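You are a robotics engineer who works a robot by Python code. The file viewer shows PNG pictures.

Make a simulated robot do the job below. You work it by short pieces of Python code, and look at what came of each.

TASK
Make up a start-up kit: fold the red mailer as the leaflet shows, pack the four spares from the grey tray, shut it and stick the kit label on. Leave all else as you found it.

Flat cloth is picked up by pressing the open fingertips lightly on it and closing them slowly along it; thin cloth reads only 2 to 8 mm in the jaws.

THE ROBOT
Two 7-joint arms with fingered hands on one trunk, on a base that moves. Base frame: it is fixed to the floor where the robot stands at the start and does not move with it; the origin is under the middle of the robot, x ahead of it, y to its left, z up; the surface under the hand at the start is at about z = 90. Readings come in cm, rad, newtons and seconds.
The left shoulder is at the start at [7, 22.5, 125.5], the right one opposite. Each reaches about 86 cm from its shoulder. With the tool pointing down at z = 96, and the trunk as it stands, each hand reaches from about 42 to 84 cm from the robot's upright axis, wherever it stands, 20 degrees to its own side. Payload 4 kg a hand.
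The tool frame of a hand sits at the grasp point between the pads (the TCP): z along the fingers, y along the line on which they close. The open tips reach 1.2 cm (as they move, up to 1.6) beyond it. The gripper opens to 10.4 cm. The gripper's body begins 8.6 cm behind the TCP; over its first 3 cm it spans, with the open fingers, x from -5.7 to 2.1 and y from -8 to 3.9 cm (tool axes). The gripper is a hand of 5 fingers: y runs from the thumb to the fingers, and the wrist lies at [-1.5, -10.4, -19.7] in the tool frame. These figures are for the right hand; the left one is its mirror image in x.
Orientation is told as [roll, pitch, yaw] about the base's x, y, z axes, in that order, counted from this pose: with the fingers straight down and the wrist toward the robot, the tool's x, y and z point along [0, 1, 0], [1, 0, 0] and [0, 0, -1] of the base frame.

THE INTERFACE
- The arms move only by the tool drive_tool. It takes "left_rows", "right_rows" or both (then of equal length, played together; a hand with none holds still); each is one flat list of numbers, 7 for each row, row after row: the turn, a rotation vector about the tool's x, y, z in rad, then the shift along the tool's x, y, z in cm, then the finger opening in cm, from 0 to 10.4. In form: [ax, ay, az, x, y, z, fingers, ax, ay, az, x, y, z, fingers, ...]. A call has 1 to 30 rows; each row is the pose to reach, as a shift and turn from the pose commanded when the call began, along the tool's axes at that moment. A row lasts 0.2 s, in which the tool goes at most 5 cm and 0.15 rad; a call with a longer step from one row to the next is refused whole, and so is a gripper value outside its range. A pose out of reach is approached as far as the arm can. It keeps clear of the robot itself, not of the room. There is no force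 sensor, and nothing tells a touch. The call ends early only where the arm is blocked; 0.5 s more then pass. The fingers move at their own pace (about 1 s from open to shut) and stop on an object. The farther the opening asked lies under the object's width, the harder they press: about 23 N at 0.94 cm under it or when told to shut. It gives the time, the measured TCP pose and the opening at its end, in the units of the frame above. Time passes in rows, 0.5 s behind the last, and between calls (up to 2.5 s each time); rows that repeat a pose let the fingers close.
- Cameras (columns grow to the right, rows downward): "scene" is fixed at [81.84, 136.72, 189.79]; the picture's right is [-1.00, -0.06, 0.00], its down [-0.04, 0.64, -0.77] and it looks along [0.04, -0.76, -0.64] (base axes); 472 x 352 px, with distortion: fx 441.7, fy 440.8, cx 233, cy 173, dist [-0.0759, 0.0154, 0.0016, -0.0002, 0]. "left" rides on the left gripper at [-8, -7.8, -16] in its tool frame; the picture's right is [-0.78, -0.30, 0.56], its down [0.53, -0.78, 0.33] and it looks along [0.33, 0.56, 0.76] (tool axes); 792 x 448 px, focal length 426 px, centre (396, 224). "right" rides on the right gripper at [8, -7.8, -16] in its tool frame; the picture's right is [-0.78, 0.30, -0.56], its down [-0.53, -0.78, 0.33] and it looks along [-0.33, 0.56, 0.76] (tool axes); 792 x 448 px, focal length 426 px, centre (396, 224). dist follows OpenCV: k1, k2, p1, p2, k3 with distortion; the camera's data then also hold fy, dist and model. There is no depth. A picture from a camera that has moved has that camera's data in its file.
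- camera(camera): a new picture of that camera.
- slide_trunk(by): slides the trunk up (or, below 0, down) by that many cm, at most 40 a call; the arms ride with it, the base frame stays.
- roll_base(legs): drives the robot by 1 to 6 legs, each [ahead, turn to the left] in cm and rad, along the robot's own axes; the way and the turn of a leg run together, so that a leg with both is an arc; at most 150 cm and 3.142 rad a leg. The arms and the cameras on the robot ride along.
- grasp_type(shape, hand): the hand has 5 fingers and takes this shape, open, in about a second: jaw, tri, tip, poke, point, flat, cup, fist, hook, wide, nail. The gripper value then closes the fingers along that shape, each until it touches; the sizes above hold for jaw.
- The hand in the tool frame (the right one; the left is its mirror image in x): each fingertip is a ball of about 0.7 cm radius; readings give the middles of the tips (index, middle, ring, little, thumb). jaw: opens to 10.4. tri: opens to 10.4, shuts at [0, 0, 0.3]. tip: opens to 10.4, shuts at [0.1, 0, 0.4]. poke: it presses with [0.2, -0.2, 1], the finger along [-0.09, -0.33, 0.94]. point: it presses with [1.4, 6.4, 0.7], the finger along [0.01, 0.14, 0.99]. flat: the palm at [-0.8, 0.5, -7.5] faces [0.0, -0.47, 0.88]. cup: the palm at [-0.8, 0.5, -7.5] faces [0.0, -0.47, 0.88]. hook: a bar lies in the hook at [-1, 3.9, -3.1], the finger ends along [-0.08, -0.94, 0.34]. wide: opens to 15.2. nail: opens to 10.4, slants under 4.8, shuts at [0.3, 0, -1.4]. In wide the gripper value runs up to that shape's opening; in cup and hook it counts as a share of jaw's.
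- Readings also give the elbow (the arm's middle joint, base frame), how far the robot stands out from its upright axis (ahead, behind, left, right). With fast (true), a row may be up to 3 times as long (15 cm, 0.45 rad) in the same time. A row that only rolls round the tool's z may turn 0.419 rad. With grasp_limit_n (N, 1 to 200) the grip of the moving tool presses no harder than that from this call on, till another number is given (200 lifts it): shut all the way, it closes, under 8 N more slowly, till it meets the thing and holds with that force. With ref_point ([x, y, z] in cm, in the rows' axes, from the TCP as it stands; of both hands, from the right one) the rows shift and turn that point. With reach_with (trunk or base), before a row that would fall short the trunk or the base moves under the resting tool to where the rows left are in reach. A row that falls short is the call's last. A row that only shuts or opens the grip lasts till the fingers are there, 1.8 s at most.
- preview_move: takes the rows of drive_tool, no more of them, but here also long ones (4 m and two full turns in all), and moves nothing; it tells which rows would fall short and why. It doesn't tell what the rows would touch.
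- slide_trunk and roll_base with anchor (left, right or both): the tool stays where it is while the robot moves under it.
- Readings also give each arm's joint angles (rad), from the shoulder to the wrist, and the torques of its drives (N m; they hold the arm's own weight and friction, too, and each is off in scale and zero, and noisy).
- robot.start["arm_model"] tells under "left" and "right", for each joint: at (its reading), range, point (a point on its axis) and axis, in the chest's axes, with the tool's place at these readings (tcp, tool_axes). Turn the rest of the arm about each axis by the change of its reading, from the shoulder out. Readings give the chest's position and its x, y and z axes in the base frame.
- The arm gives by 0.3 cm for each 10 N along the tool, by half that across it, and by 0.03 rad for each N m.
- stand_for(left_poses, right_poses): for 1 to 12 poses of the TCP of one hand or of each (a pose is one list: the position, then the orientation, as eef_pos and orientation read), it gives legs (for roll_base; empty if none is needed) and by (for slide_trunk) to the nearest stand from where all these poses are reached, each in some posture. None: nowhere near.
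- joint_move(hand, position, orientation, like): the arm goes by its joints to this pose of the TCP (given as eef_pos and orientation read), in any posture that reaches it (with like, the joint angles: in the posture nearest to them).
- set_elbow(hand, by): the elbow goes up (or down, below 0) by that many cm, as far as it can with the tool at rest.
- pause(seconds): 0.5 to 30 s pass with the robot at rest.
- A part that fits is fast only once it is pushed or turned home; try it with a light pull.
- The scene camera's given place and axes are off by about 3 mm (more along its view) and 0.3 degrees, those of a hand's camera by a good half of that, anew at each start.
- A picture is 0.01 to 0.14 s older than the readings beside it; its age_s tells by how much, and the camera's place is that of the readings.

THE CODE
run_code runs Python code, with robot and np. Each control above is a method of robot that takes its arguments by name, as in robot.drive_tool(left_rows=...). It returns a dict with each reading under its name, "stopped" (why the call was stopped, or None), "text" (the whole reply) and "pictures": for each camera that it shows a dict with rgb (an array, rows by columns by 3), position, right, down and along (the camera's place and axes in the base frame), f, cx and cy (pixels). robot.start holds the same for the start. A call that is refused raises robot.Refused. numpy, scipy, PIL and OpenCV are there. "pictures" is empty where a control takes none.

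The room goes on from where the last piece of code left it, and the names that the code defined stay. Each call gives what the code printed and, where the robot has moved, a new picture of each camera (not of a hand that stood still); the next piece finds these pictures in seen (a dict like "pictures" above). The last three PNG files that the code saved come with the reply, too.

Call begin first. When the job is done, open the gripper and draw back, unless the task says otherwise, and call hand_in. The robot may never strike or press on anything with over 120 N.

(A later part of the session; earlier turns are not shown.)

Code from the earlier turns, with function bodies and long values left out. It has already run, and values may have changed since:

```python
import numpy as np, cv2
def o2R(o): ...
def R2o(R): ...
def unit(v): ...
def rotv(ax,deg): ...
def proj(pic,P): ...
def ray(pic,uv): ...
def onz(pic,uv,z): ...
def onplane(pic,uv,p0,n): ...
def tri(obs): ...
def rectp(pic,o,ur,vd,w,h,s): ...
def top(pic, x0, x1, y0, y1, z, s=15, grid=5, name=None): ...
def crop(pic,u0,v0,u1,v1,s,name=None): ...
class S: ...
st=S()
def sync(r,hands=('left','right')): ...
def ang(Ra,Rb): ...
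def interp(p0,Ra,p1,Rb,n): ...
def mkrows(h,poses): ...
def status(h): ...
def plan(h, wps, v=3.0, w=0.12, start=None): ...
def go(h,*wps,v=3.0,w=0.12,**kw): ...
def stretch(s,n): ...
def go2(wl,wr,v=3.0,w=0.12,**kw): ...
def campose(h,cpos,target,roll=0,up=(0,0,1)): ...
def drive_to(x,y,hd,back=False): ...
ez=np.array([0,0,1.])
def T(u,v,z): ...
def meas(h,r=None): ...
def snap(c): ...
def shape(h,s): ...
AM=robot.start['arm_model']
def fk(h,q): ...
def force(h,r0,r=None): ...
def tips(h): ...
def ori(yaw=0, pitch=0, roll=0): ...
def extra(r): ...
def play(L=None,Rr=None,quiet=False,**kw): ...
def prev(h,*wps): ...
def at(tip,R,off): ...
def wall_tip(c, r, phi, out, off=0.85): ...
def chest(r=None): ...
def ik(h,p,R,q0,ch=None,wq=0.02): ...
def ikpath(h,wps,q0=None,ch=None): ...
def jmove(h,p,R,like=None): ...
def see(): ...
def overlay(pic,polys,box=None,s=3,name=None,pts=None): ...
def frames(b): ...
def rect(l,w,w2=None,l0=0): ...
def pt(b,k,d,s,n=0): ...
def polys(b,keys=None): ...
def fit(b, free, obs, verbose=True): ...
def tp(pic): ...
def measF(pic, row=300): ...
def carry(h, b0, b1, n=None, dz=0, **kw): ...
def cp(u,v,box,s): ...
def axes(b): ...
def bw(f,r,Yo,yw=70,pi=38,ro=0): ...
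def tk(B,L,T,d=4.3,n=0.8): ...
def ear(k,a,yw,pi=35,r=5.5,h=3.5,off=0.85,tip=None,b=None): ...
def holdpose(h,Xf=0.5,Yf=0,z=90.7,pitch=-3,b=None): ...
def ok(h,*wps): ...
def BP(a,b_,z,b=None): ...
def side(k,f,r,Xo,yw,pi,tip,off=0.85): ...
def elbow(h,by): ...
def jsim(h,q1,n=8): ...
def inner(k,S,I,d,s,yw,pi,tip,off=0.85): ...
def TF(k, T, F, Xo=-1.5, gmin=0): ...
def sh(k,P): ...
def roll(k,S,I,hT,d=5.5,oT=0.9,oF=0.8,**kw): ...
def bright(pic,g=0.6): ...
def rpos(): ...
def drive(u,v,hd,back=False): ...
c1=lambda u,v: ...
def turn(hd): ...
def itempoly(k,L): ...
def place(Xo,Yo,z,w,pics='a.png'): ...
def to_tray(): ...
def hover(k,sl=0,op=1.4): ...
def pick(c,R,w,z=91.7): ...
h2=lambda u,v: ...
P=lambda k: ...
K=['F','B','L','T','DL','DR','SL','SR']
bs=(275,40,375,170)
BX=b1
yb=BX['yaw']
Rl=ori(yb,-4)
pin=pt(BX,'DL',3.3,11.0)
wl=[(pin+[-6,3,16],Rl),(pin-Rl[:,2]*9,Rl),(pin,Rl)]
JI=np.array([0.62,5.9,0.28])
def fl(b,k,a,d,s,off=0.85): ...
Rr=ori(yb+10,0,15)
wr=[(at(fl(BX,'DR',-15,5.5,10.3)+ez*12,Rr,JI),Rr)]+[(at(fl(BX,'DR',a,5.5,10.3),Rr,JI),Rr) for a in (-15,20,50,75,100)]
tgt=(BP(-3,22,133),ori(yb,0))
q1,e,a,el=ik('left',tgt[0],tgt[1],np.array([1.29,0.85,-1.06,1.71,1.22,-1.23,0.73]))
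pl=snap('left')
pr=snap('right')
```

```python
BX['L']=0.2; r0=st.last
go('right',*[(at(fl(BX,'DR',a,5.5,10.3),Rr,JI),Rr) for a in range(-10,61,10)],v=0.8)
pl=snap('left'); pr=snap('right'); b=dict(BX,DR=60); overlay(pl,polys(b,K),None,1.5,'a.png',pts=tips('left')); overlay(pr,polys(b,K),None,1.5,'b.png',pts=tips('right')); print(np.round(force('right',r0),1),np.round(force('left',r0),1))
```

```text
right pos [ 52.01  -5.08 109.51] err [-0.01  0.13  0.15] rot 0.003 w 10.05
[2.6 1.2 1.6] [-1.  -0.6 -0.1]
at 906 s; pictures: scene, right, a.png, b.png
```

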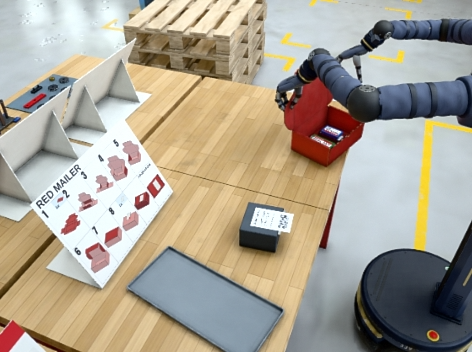

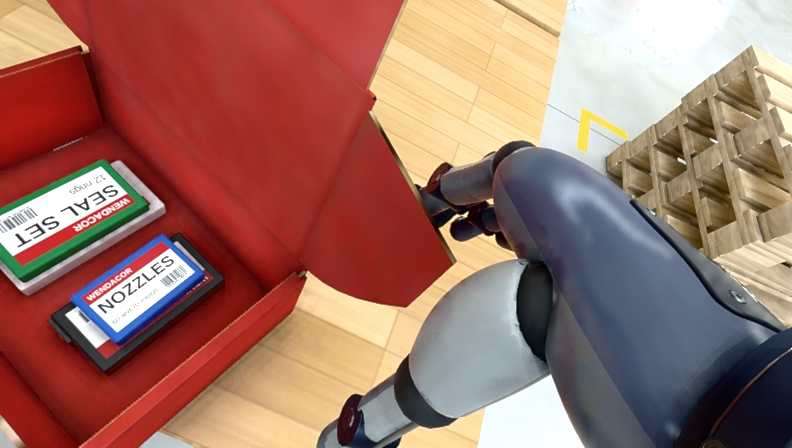

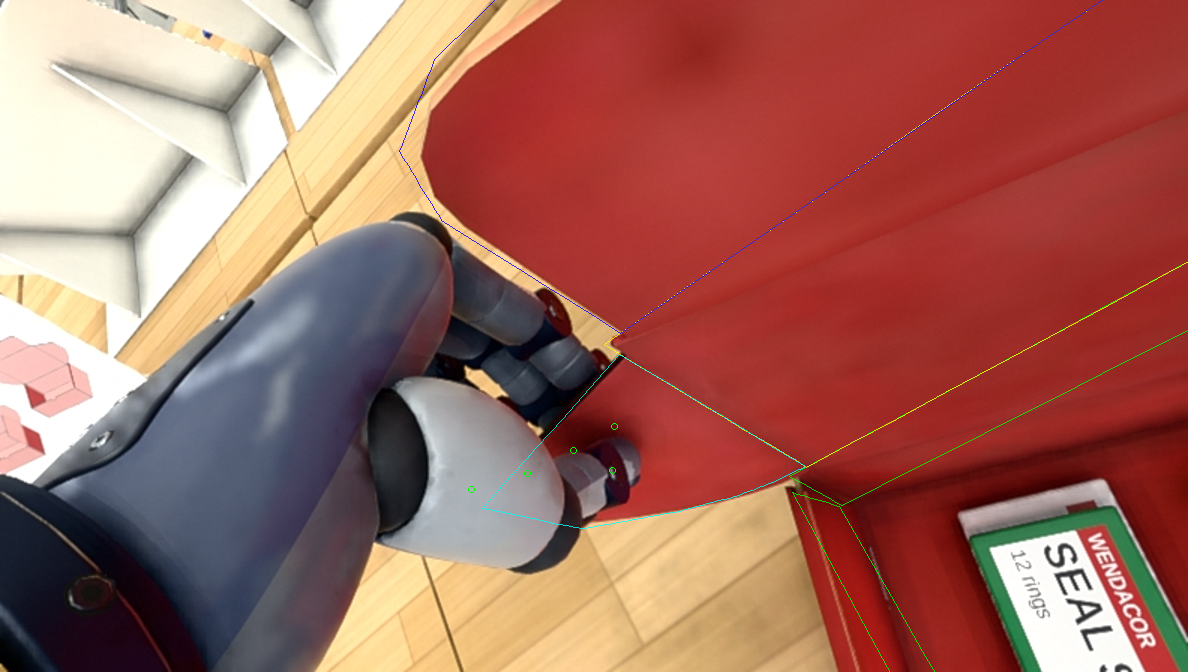

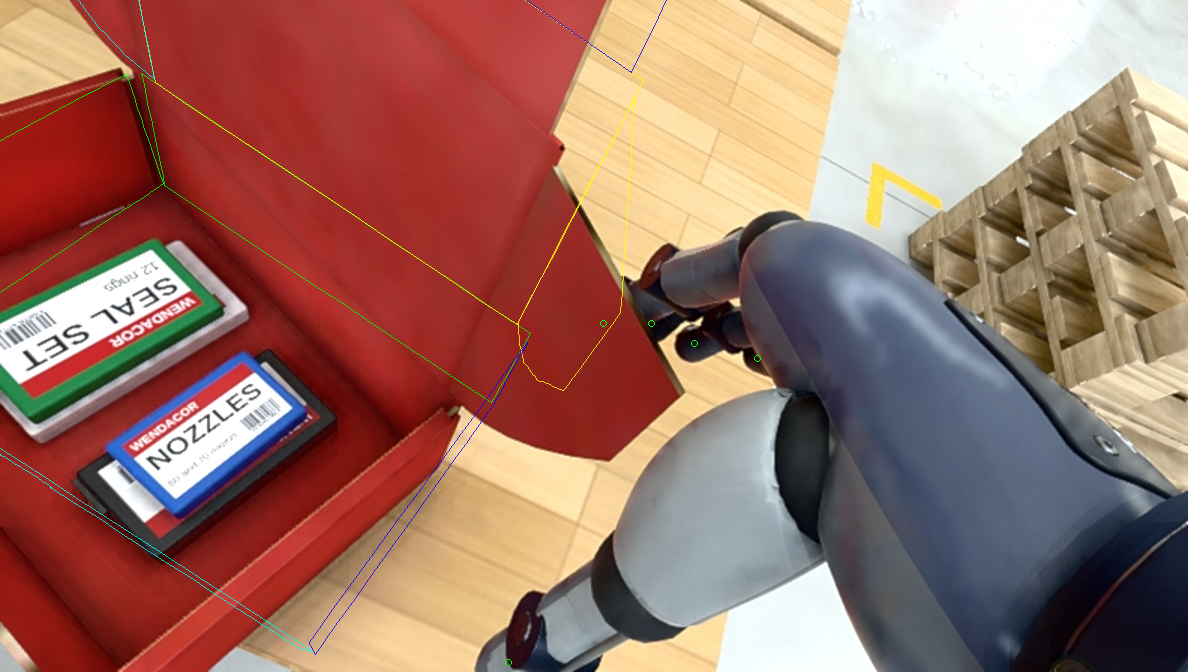

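```python
p_,R_=st.cmd['right']
go('right',(p_+[2.0,-1.5,0],R_),(p_+[2,-2,12],R_),v=1.2)
go('left',(None,None,4.5,5)); go('left',(pin-Rl[:,2]*8,Rl),v=1.5)
go2([(BP(-2,24,124),ori(yb,0))],[(BP(-10,-22,126),ori(yb-10,0))])
pl=snap('left'); pr=snap('right'); ps=snap('scene')
b=dict(BX); c0=pt(BX,'DL',0,11); Q=rotv([0,0,1],-12); o_=c0+Q@(np.array([b['x'],b['y'],c0[2]])-c0); b.update(x=o_[0],y=o_[1],yaw=yb-12,DL=8,DR=8)
overlay(pl,polys(b,K),None,2,'a.png'); overlay(pr,polys(b,K),None,2,'b.png'); overlay(ps,polys(b,K),bs,7,'c.png')
```

```text
right pos [ 54.02  -7.04 121.4 ] err [-0.    0.17  0.04] rot 0.003 w 10.21
left pos [ 66.57  23.65 109.54] err [ 0.03  0.01 -0.06] rot 0.002 w 4.31
left pos [ 67.14  23.52 117.72] err [ 0.05 -0.02  0.14] rot 0.002 w 4.31
left pos [ 56.87  34.69 124.03] err [ 0.03 -0.16  0.03] rot 0.002 w 4.31
right pos [ 41.73  -9.24 125.97] err [ 0.01  0.09 -0.03] rot 0.006 w 10.21
at 916 s; pictures: scene, right, left, a.png, b.png, c.png
```

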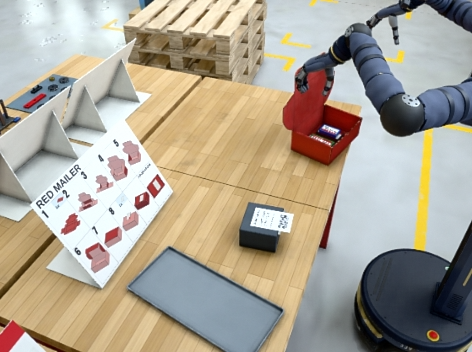

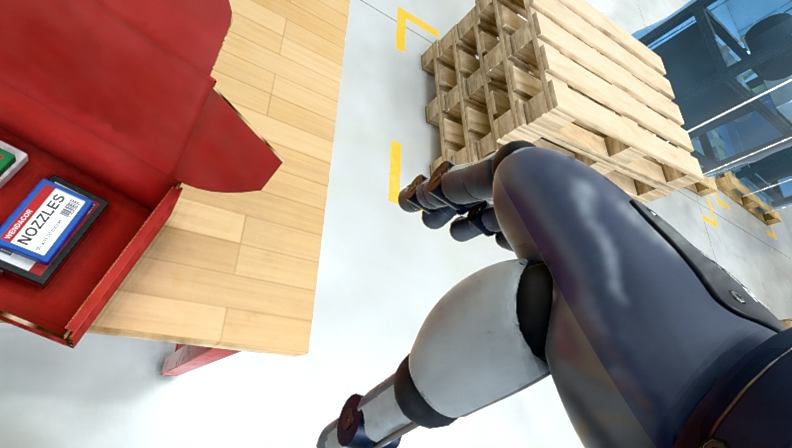

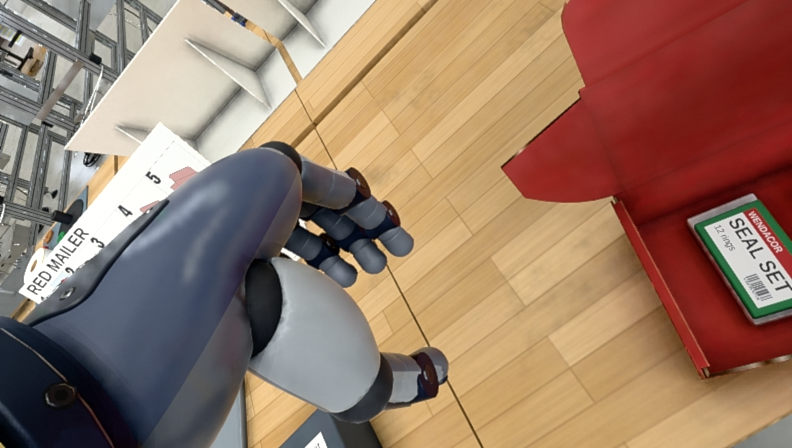

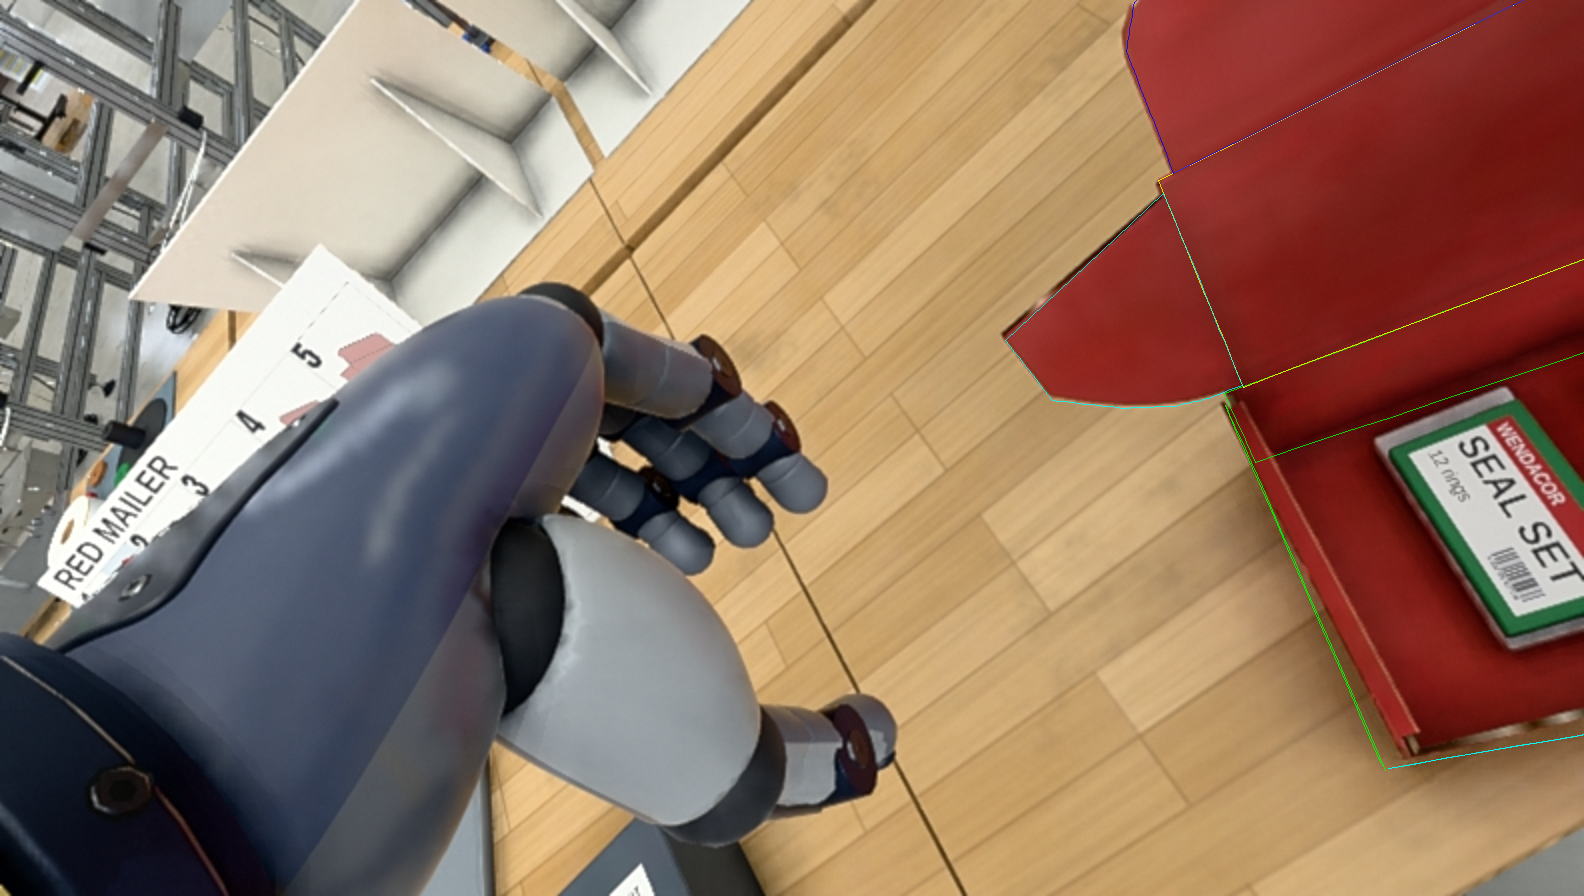

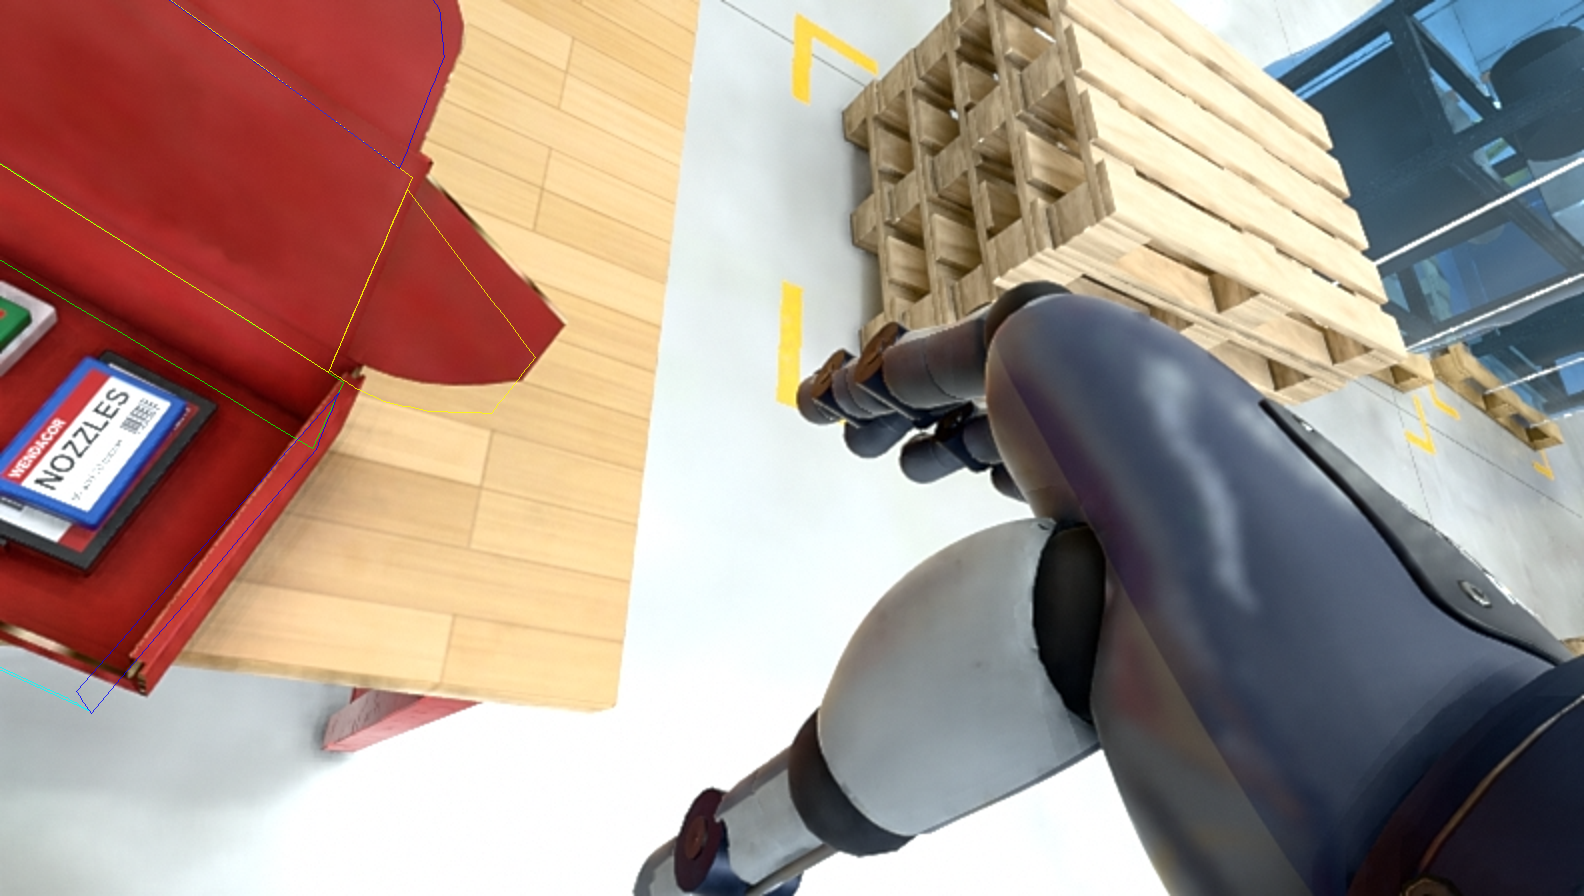

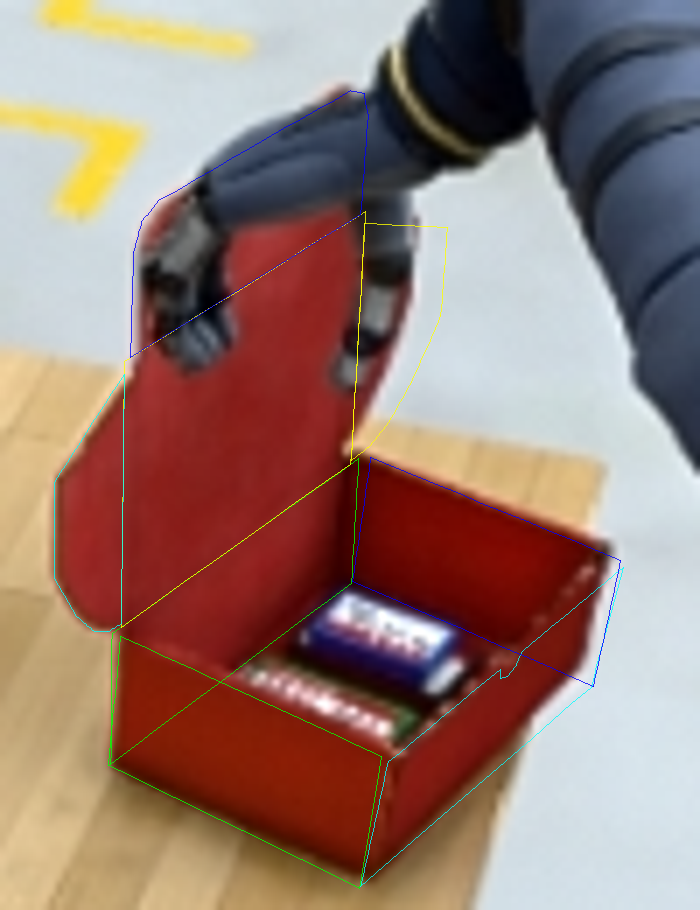

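```python
full=(0,0,792,448)
def ob(pic,box,s,*L): return [(pic,cp(u,v,box,s),k,a,e) for u,v,k,a,e in L]
obs=ob(pl,full,2,(1003,336,'DL',7.3,12.1),(1051,400,'DL',7.3,6.7),(1159,181,'L',15.4,11.15),(1243,388,'L',0,11.15),(1407,757,'base',-7.95,12.15),(1224,402,'SL',8.4,8.0))+\
    ob(pr,full,2,(565,324,'DR',7.3,12.1),(523,380,'DR',7.3,6.7),(432,160,'L',15.4,-11.15),(146,695,'base',-7.95,-12.15),(362,377,'SR',8.4,8.0),(351,361,'L',0,-11.15))
BX=fit(b,['x','y','yaw','B','L','DL','DR'],obs)
overlay(ps,polys(BX,K),bs,7,'c.png')
print(np.round([pt(BX,'base',sx*7.95,sy*12.15) for sx in(-1,1) for sy in (-1,1)],1))
JMr=np.array([-1.1,5.95,0.38]); JMl=np.array([1.1,5.95,0.38])
def pushpose(b,h,gap=0,Y=9.5,z=3.5,pitch=20):
    sg=1 if h=='left' else -1
    R=ori(b['yaw']-sg*15,pitch); tip=pt(b,'F',z,sg*Y,-0.85-gap)
    return at(tip,R,np.array([sg*1.1,0.75,0.38])),R
bt=dict(BX,x=60,y=10.5,yaw=-8)
for h in('left','right'):
    p0,R0_=pushpose(BX,h,2); w_=[(p0+[-2,0,12],R0_),(p0,R0_),pushpose(bt,h)]
    print(prev(h,*w_)); ikpath(h,w_)
```

```text
{'x': 53.94, 'y': 12.5, 'yaw': -17.86, 'B': 87.13, 'L': -2.05, 'DL': 3.21, 'DR': 2.34} res [ 1.8  0.2  1.4 -1.7  1.1 -0.4  1.9 -0.8  1.1  1.1  1.8 -0.9 -0.1 -1.
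 -1.5 -0.1  0.  -0.1 -2.7 -2.  -0.3 -2.8 -2.7 -2.1]
[[42.6  3.4 90.4]
 [50.1 26.5 90.4]
 [57.8 -1.5 90.4]
 [65.2 21.6 90.4]]
every row is in reach
[ 0.94  1.03 -1.56  2.44 -0.   -1.05  1.32] 0.01 0.0 elbow [ 29.  65. 125.]
[ 0.66  0.92 -1.53  2.1  -0.31 -0.82  1.42] 0.0 0.0 elbow [ 26.  64. 119.]
[ 0.69  0.71 -1.43  1.93 -0.2  -0.98  1.38] 0.0 0.0 elbow [ 29.  58. 116.]
right hand would fall short: row 1, 2 (row 1: joint 4 at its end (1 is at the shoulder); short by 17.3 cm and 0.297 rad; another posture of the arm reaches the last pose; with reach_with the robot looks for a place from which the rows are in reach)
[ 0.45  0.54 -1.24  2.45 -0.34 -1.7   1.16] 0.01 0.0 elbow [ 15. -21. 110.]
[ 0.27  0.55 -1.24  2.11 -0.51 -1.32  1.3 ] 0.0 0.0 elbow [ 10. -21. 108.]
[ 0.48  0.68 -1.18  1.94 -0.19 -0.95  1.19] 0.0 0.0 elbow [ 14. -25. 112.]
at 916 s; pictures: scene, c.png
```

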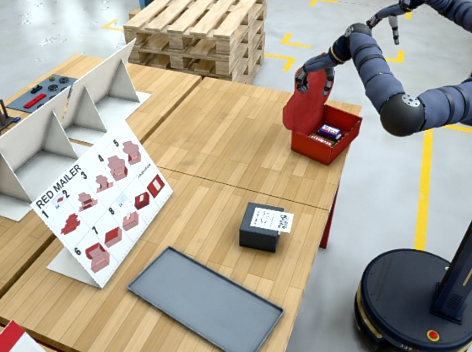

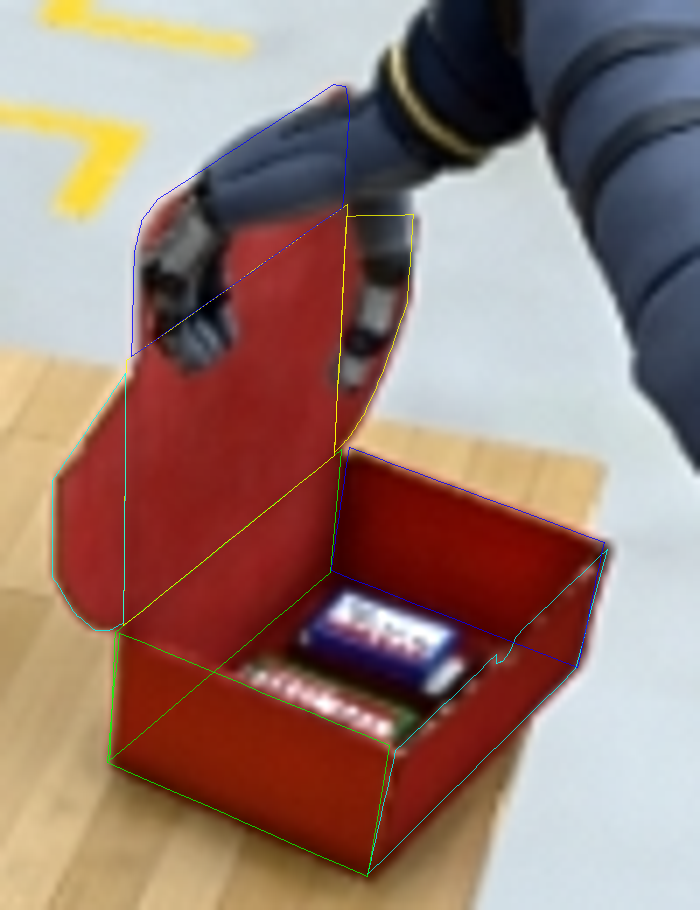

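```python
bt=dict(BX,x=59.5,y=10.8,yaw=-7)
Rl=ori(BX['yaw'],0); pin=pt(BX,'F',5.9,3.8,-0.25)
Q=rotv([0,0,1],bt['yaw']-BX['yaw'])
w_=[(pin+[4,6,14],Rl),(pin+ez*6,Rl),(pin,Rl),(pt(bt,'F',5.9,3.8,-0.25),Q@Rl)]
print(prev('left',*w_)); ikpath('left',w_)
print(prev('right',(BP(-6,-28,122),ori(yb,0))))
```

```text
every row is in reach
[ 1.4   0.83 -1.57  2.15  0.79 -1.29  1.26] 0.0 0.0 elbow [ 36.  60. 132.]
[ 1.2   0.62 -1.64  2.1   0.52 -1.36  1.44] 0.0 0.0 elbow [ 38.  54. 126.]
[ 1.03  0.6  -1.63  2.    0.37 -1.29  1.41] 0.0 0.0 elbow [ 36.  54. 121.]
[ 1.04  0.44 -1.57  1.79  0.41 -1.38  1.5 ] 0.0 0.0 elbow [ 38.  49. 120.]
every row is in reach
at 916 s; pictures: scene
```

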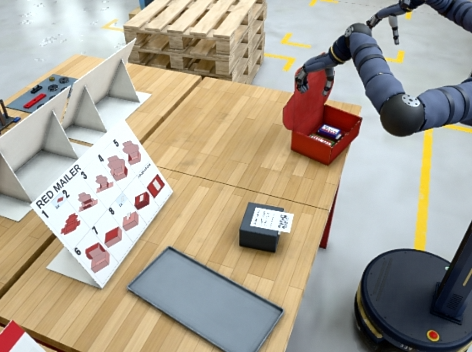

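```python
go('left',(w_[0][0],Rl,4.0),(pin+ez*4,Rl),v=2)
pl=snap('left'); overlay(pl,polys(BX,K),None,1.5,'a.png',pts=np.vstack([tips('left'),pin]))
```

```text
left pos [ 46.94  18.66 100.33] err [-0.1  -0.05 -0.  ] rot 0.006 w 4.03
at 920 s; pictures: scene, left, a.png
```

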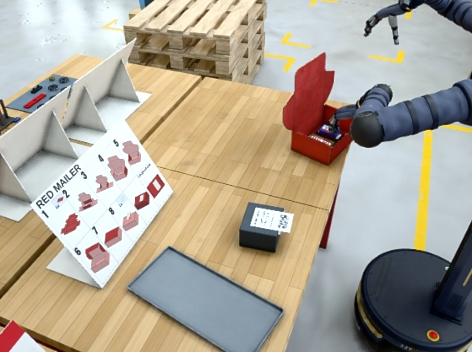

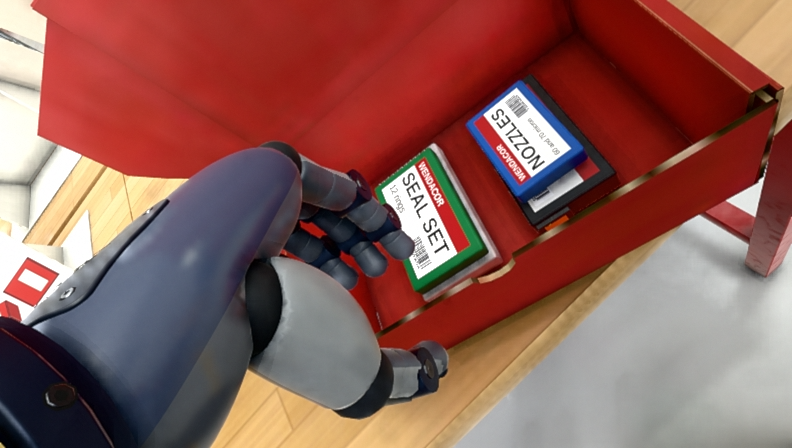

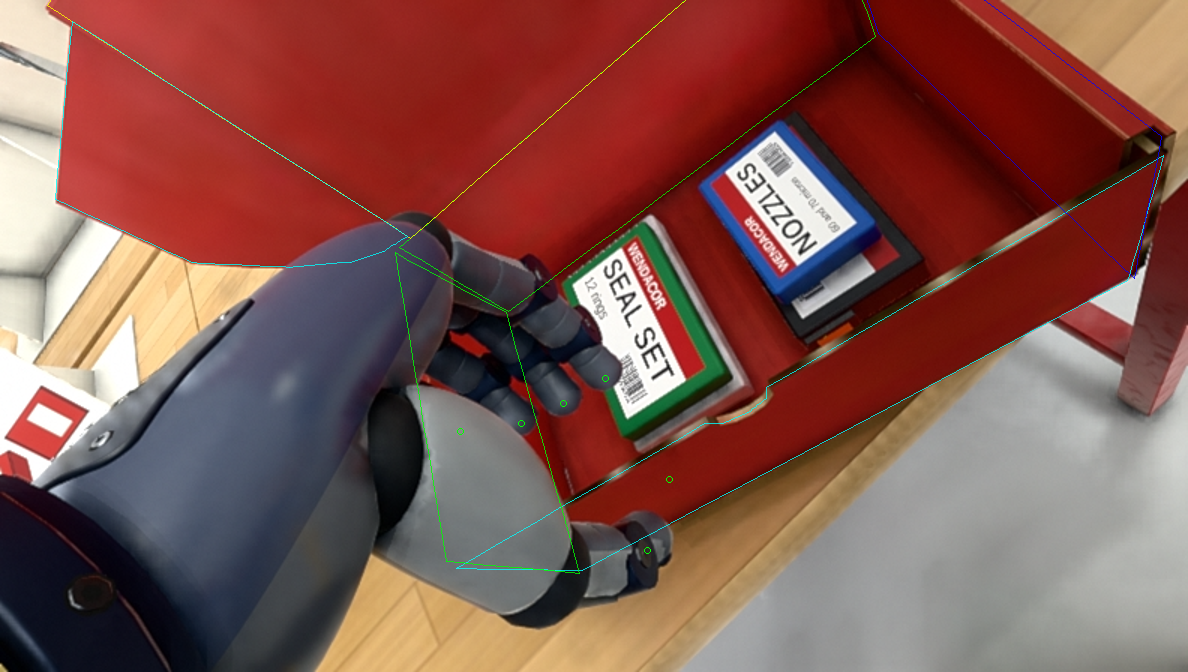

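```python
go('left',(pin,Rl),v=1.0)
go('left',(None,None,1.5,3),(None,None,0.5,3),(None,None,0,3),grasp_limit_n=200)
carry('left',BX,bt,v=0.5)
pl=snap('left'); pr=snap('right'); ps=snap('scene')
overlay(pl,polys(bt,K),None,1.5,'a.png'); overlay(ps,polys(bt,K),(265,40,375,170),7,'c.png')
```

```text
left pos [47.09 18.74 96.37] err [0.04 0.03 0.04] rot 0.006 w 4.03
left pos [47.11 18.78 96.37] err [0.06 0.07 0.04] rot 0.004 w 0.51
left pos [51.59 15.55 96.35] err [ 0.03 -0.05  0.02] rot 0.006 w 0.50
at 928 s; pictures: scene, left, a.png, c.png
```

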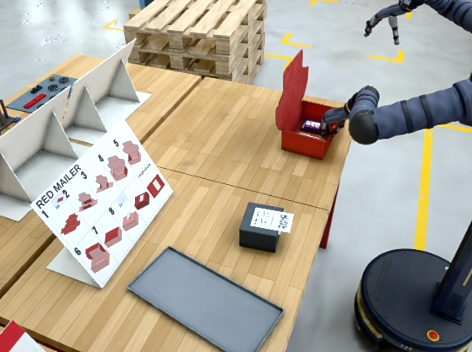

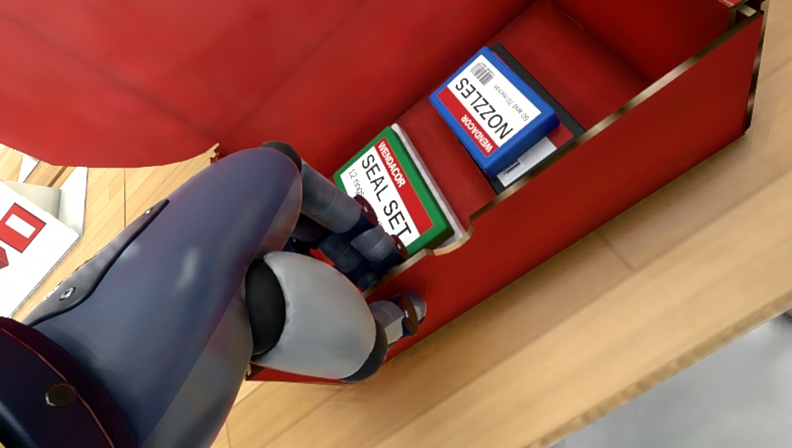

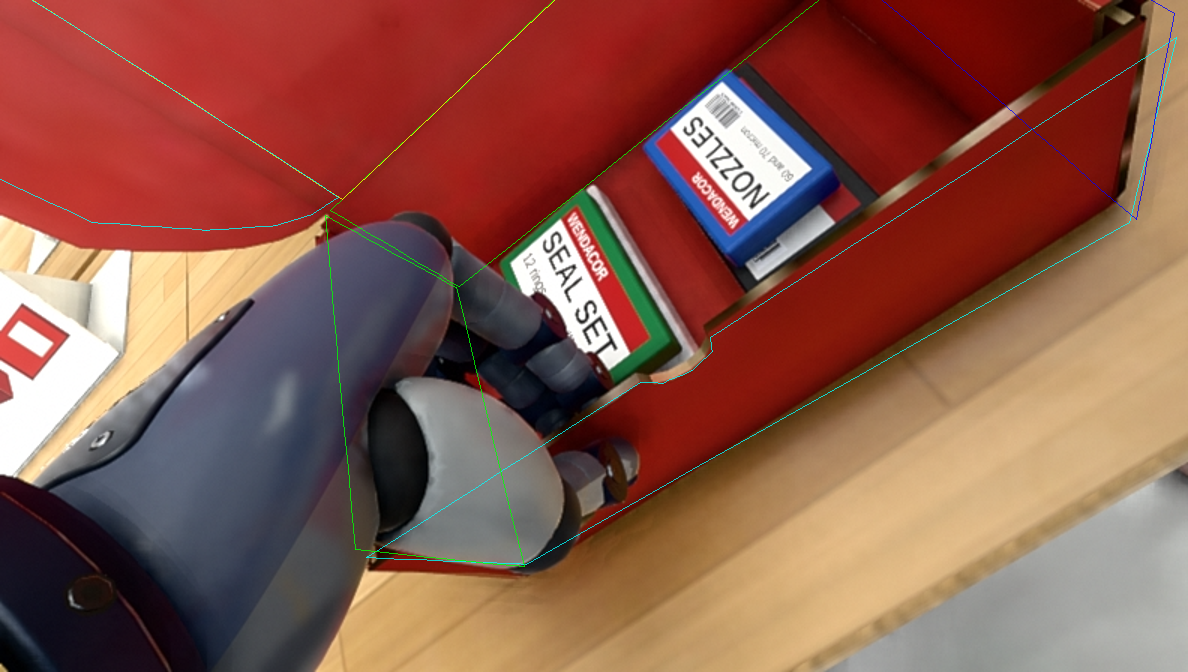

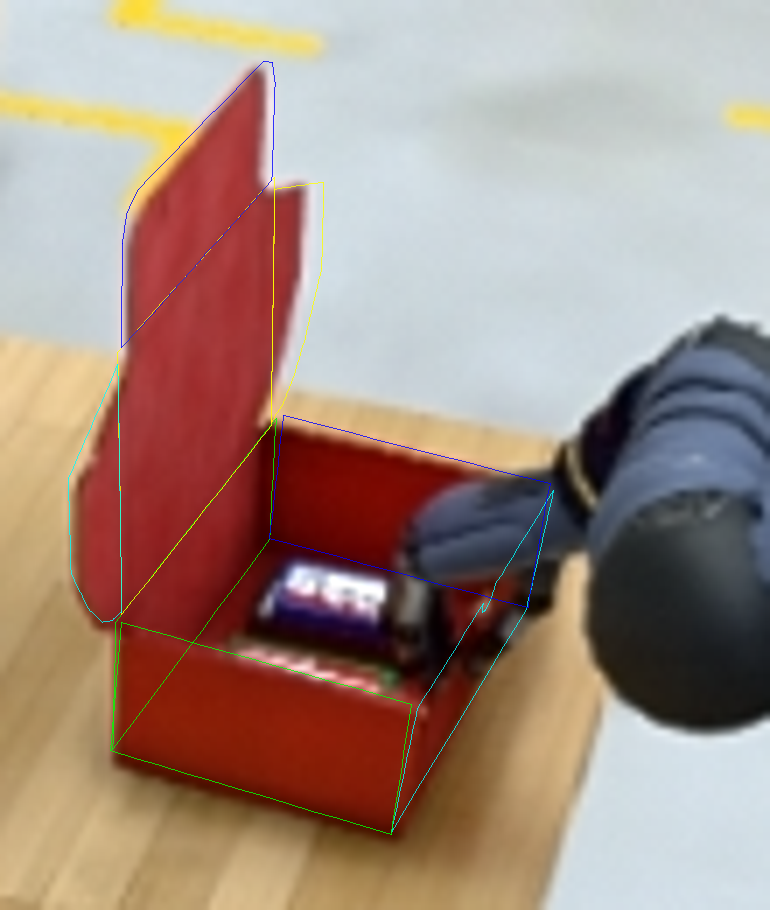

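```python
p_,R_=st.cmd['left']
go('left',(None,None,4.0,5)); go('left',(p_+ez*8,R_),v=1.5)
BX=dict(bt,yaw=-5,y=11.2,B=86,L=0)
go2([(BP(-10,17,124),ori(-5,0))],[(BP(-14,-17,124),ori(-5,0))])
r=robot.roll_base(legs=[[5,0.04]]); sync(r); print(rpos())
pl=snap('left'); pr=snap('right'); ps=snap('scene'); bs=(265,40,375,170)
overlay(pl,polys(BX,K),None,2,'a.png'); overlay(pr,polys(BX,K),None,2,'b.png'); overlay(ps,polys(BX,K),bs,7,'c.png')
```

```text
left pos [51.61 15.51 96.33] err [ 0.05 -0.09 -0.  ] rot 0.006 w 3.86
left pos [ 51.66  15.72 104.29] err [ 0.1   0.12 -0.04] rot 0.007 w 3.88
left pos [ 50.9   29.1  123.91] err [-0.12  0.1  -0.09] rot 0.006 w 3.88
right pos [ 44.12  -4.47 123.99] err [ 0.04  0.04 -0.01] rot 0.006 w 10.21
[ 5.18340932 18.33068105 -5.50372025]
at 936 s; pictures: scene, right, left, a.png, b.png, c.png
```

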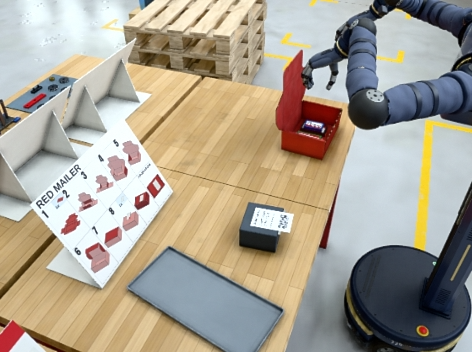

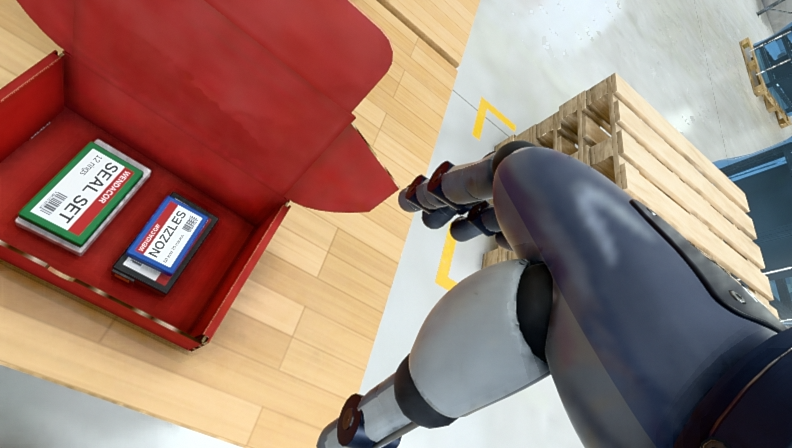

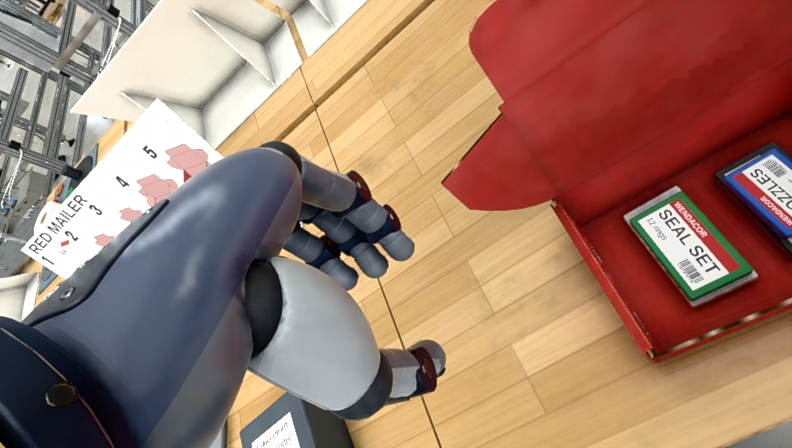

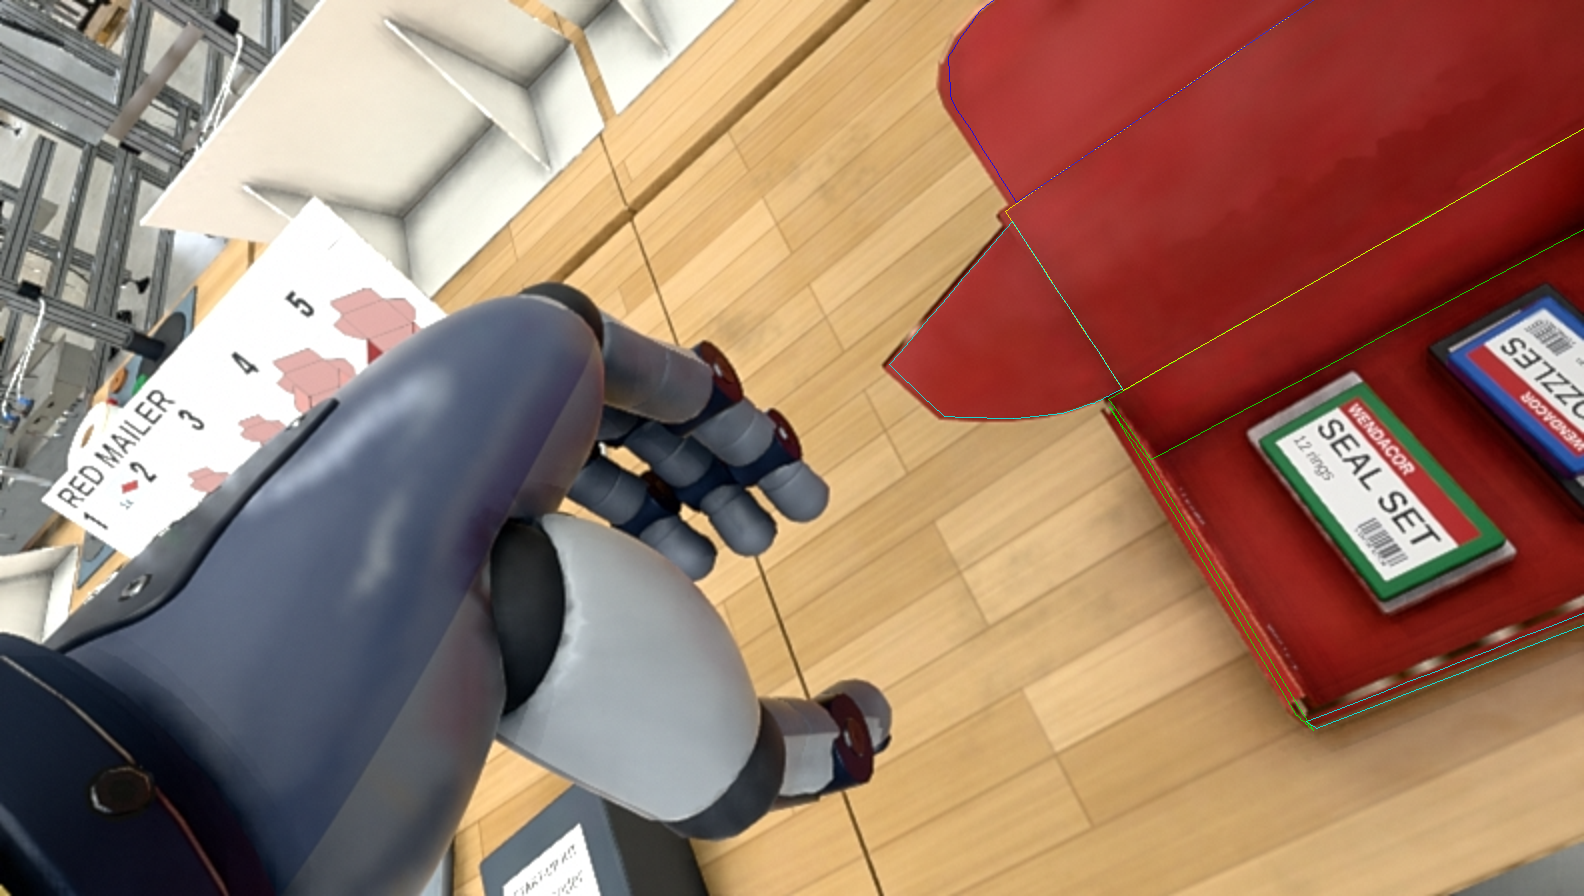

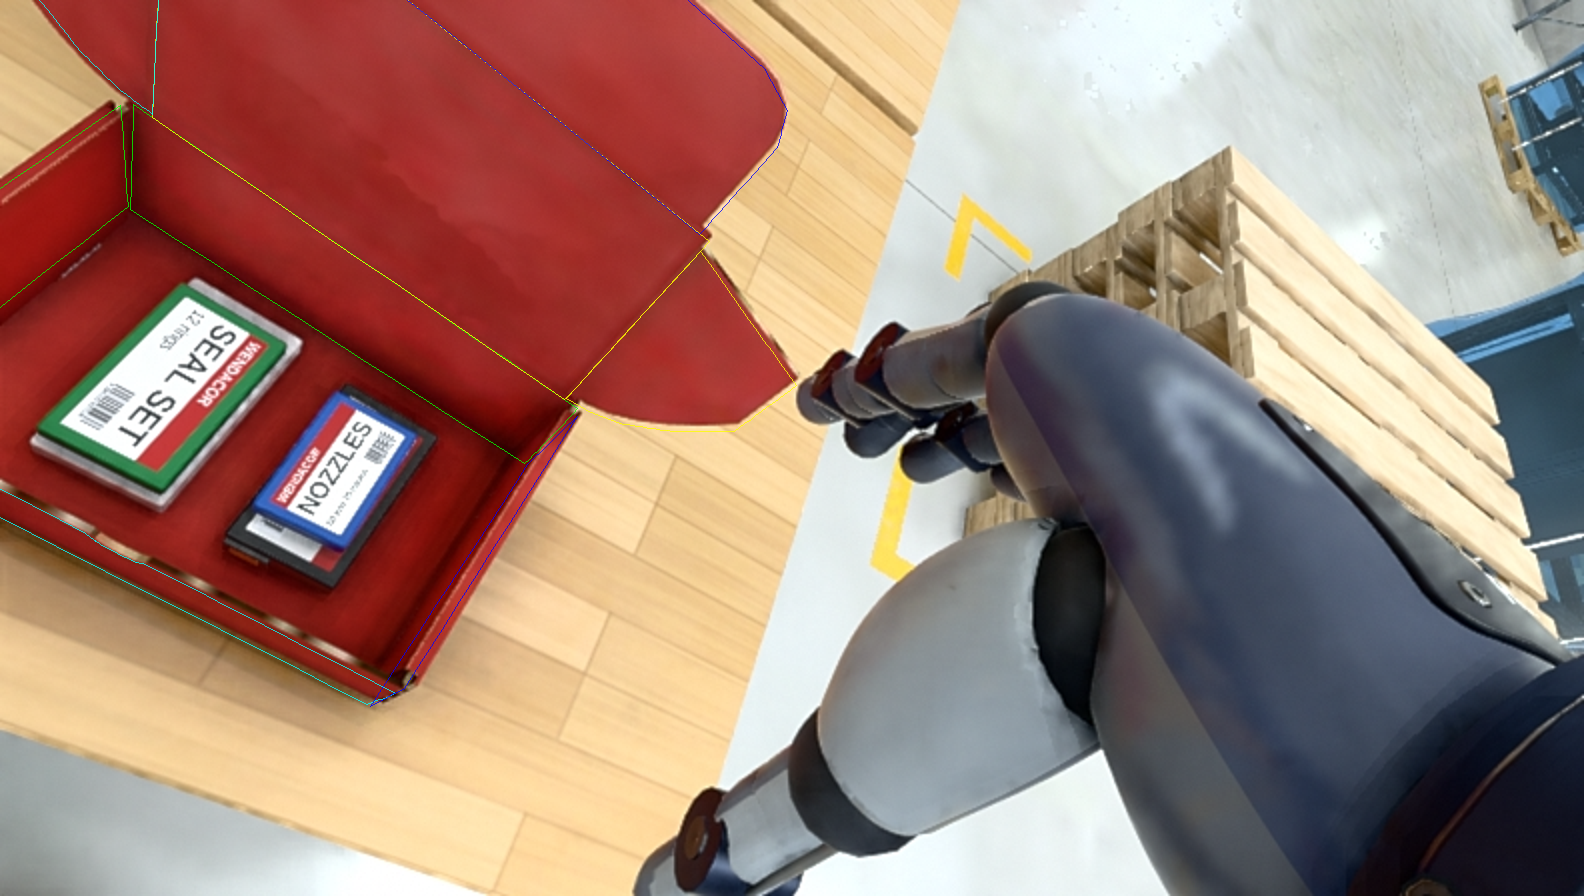

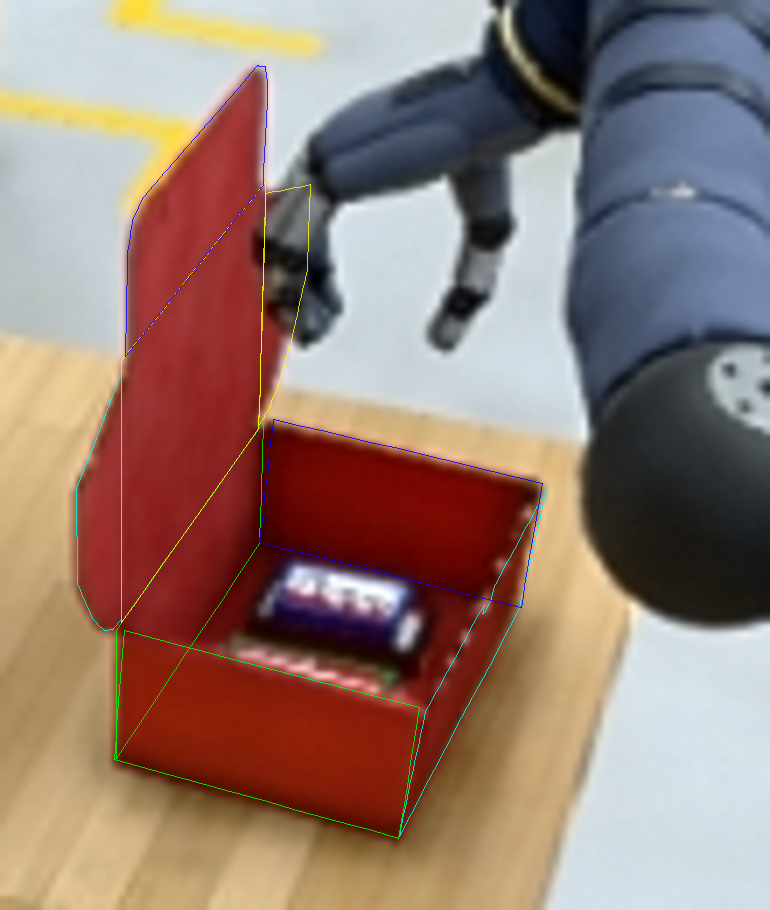

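```python
BX.update(y=11.33,F=89); yb=BX['yaw']
Rl=ori(yb,-3); pin=pt(BX,'T',2.8,-6,-0.3)
wl=[(pin+[-6,8,11],Rl),(pin-Rl[:,2]*8,Rl),(pin,Rl)]
print(prev('left',*wl)); ikpath('left',wl)
Rr=ori(yb+25,0,15)
wr=[(at(fl(BX,'DR',-15,5.7,10.3)+ez*10,Rr,JI),Rr)]+[(at(fl(BX,'DR',a,5.7,10.3),Rr,JI),Rr) for a in (-15,20,50,75,100)]
print(prev('right',*wr)); ikpath('right',wr)
cl=pin+Rl@[-8,-7.8,-16]
print([round(np.linalg.norm(cl-(p_+R_@[8,-7.8,-16])),1) for p_,R_ in wr],[round(np.linalg.norm(cl-(p_+R_@[0,0,-12])),1) for p_,R_ in wr])
```

```text
every row is in reach
[ 1.87  0.3  -1.59  1.59  1.28 -1.47  1.31] 0.0 0.0 elbow [ 46.  45. 146.]
[ 1.79 -0.01 -1.63  1.09  1.25 -1.36  1.15] 0.0 0.0 elbow [ 47.  35. 143.]
[ 1.64  0.01 -1.65  1.16  1.11 -1.3   1.24] 0.0 0.0 elbow [ 48.  35. 138.]
every row is in reach
[ 1.17  0.86 -0.92  1.58  1.43 -1.21  0.23] 0.0 0.0 elbow [ 30. -31. 128.]
[ 1.    0.86 -0.98  1.54  1.37 -1.02  0.16] 0.0 0.0 elbow [ 28. -30. 125.]
[ 0.95  0.95 -0.97  1.69  1.36 -1.    0.23] 0.0 0.0 elbow [ 25. -32. 125.]
[ 0.93  1.   -0.98  1.81  1.31 -0.98  0.33] 0.0 0.0 elbow [ 24. -33. 125.]
[ 0.93  0.99 -1.    1.89  1.25 -0.99  0.42] 0.0 0.0 elbow [ 24. -33. 125.]
[ 0.94  0.95 -1.02  1.92  1.18 -1.01  0.51] 0.0 0.0 elbow [ 25. -32. 125.]
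[np.float64(8.3), np.float64(10.2), np.float64(12.4), np.float64(13.8), np.float64(14.4), np.float64(14.6)] [np.float64(10.0), np.float64(15.9), np.float64(15.3), np.float64(14.4), np.float64(13.6), np.float64(12.9)]
at 936 s; pictures: scene
```

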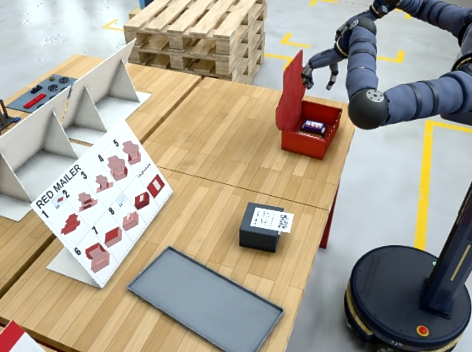

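```python
go('right',(wr[0][0]+[-3,-2,2],Rr,10.4),wr[0],v=2); go('right',wr[1],v=1.5)
go('left',(st.cmd['left'][0]+ez*4,st.cmd['left'][1],4.5),wl[0],wl[1],v=2)
pl=snap('left'); pr=snap('right'); overlay(pl,polys(BX,K),None,1.5,'a.png',pts=np.vstack([tips('left'),pin])); overlay(pr,polys(BX,K),None,1.5,'b.png',pts=tips('right'))
```

```text
right pos [ 63.48  -8.8  119.2 ] err [-0.76 -0.1   0.35] rot 0.008 w 10.21
right pos [ 63.65  -8.74 109.2 ] err [-0.59 -0.04  0.35] rot 0.008 w 10.21
left pos [ 68.74   4.35 125.28] err [-0.65 -0.09  0.52] rot 0.005 w 4.40
at 945 s; pictures: scene, right, left, a.png, b.png
```

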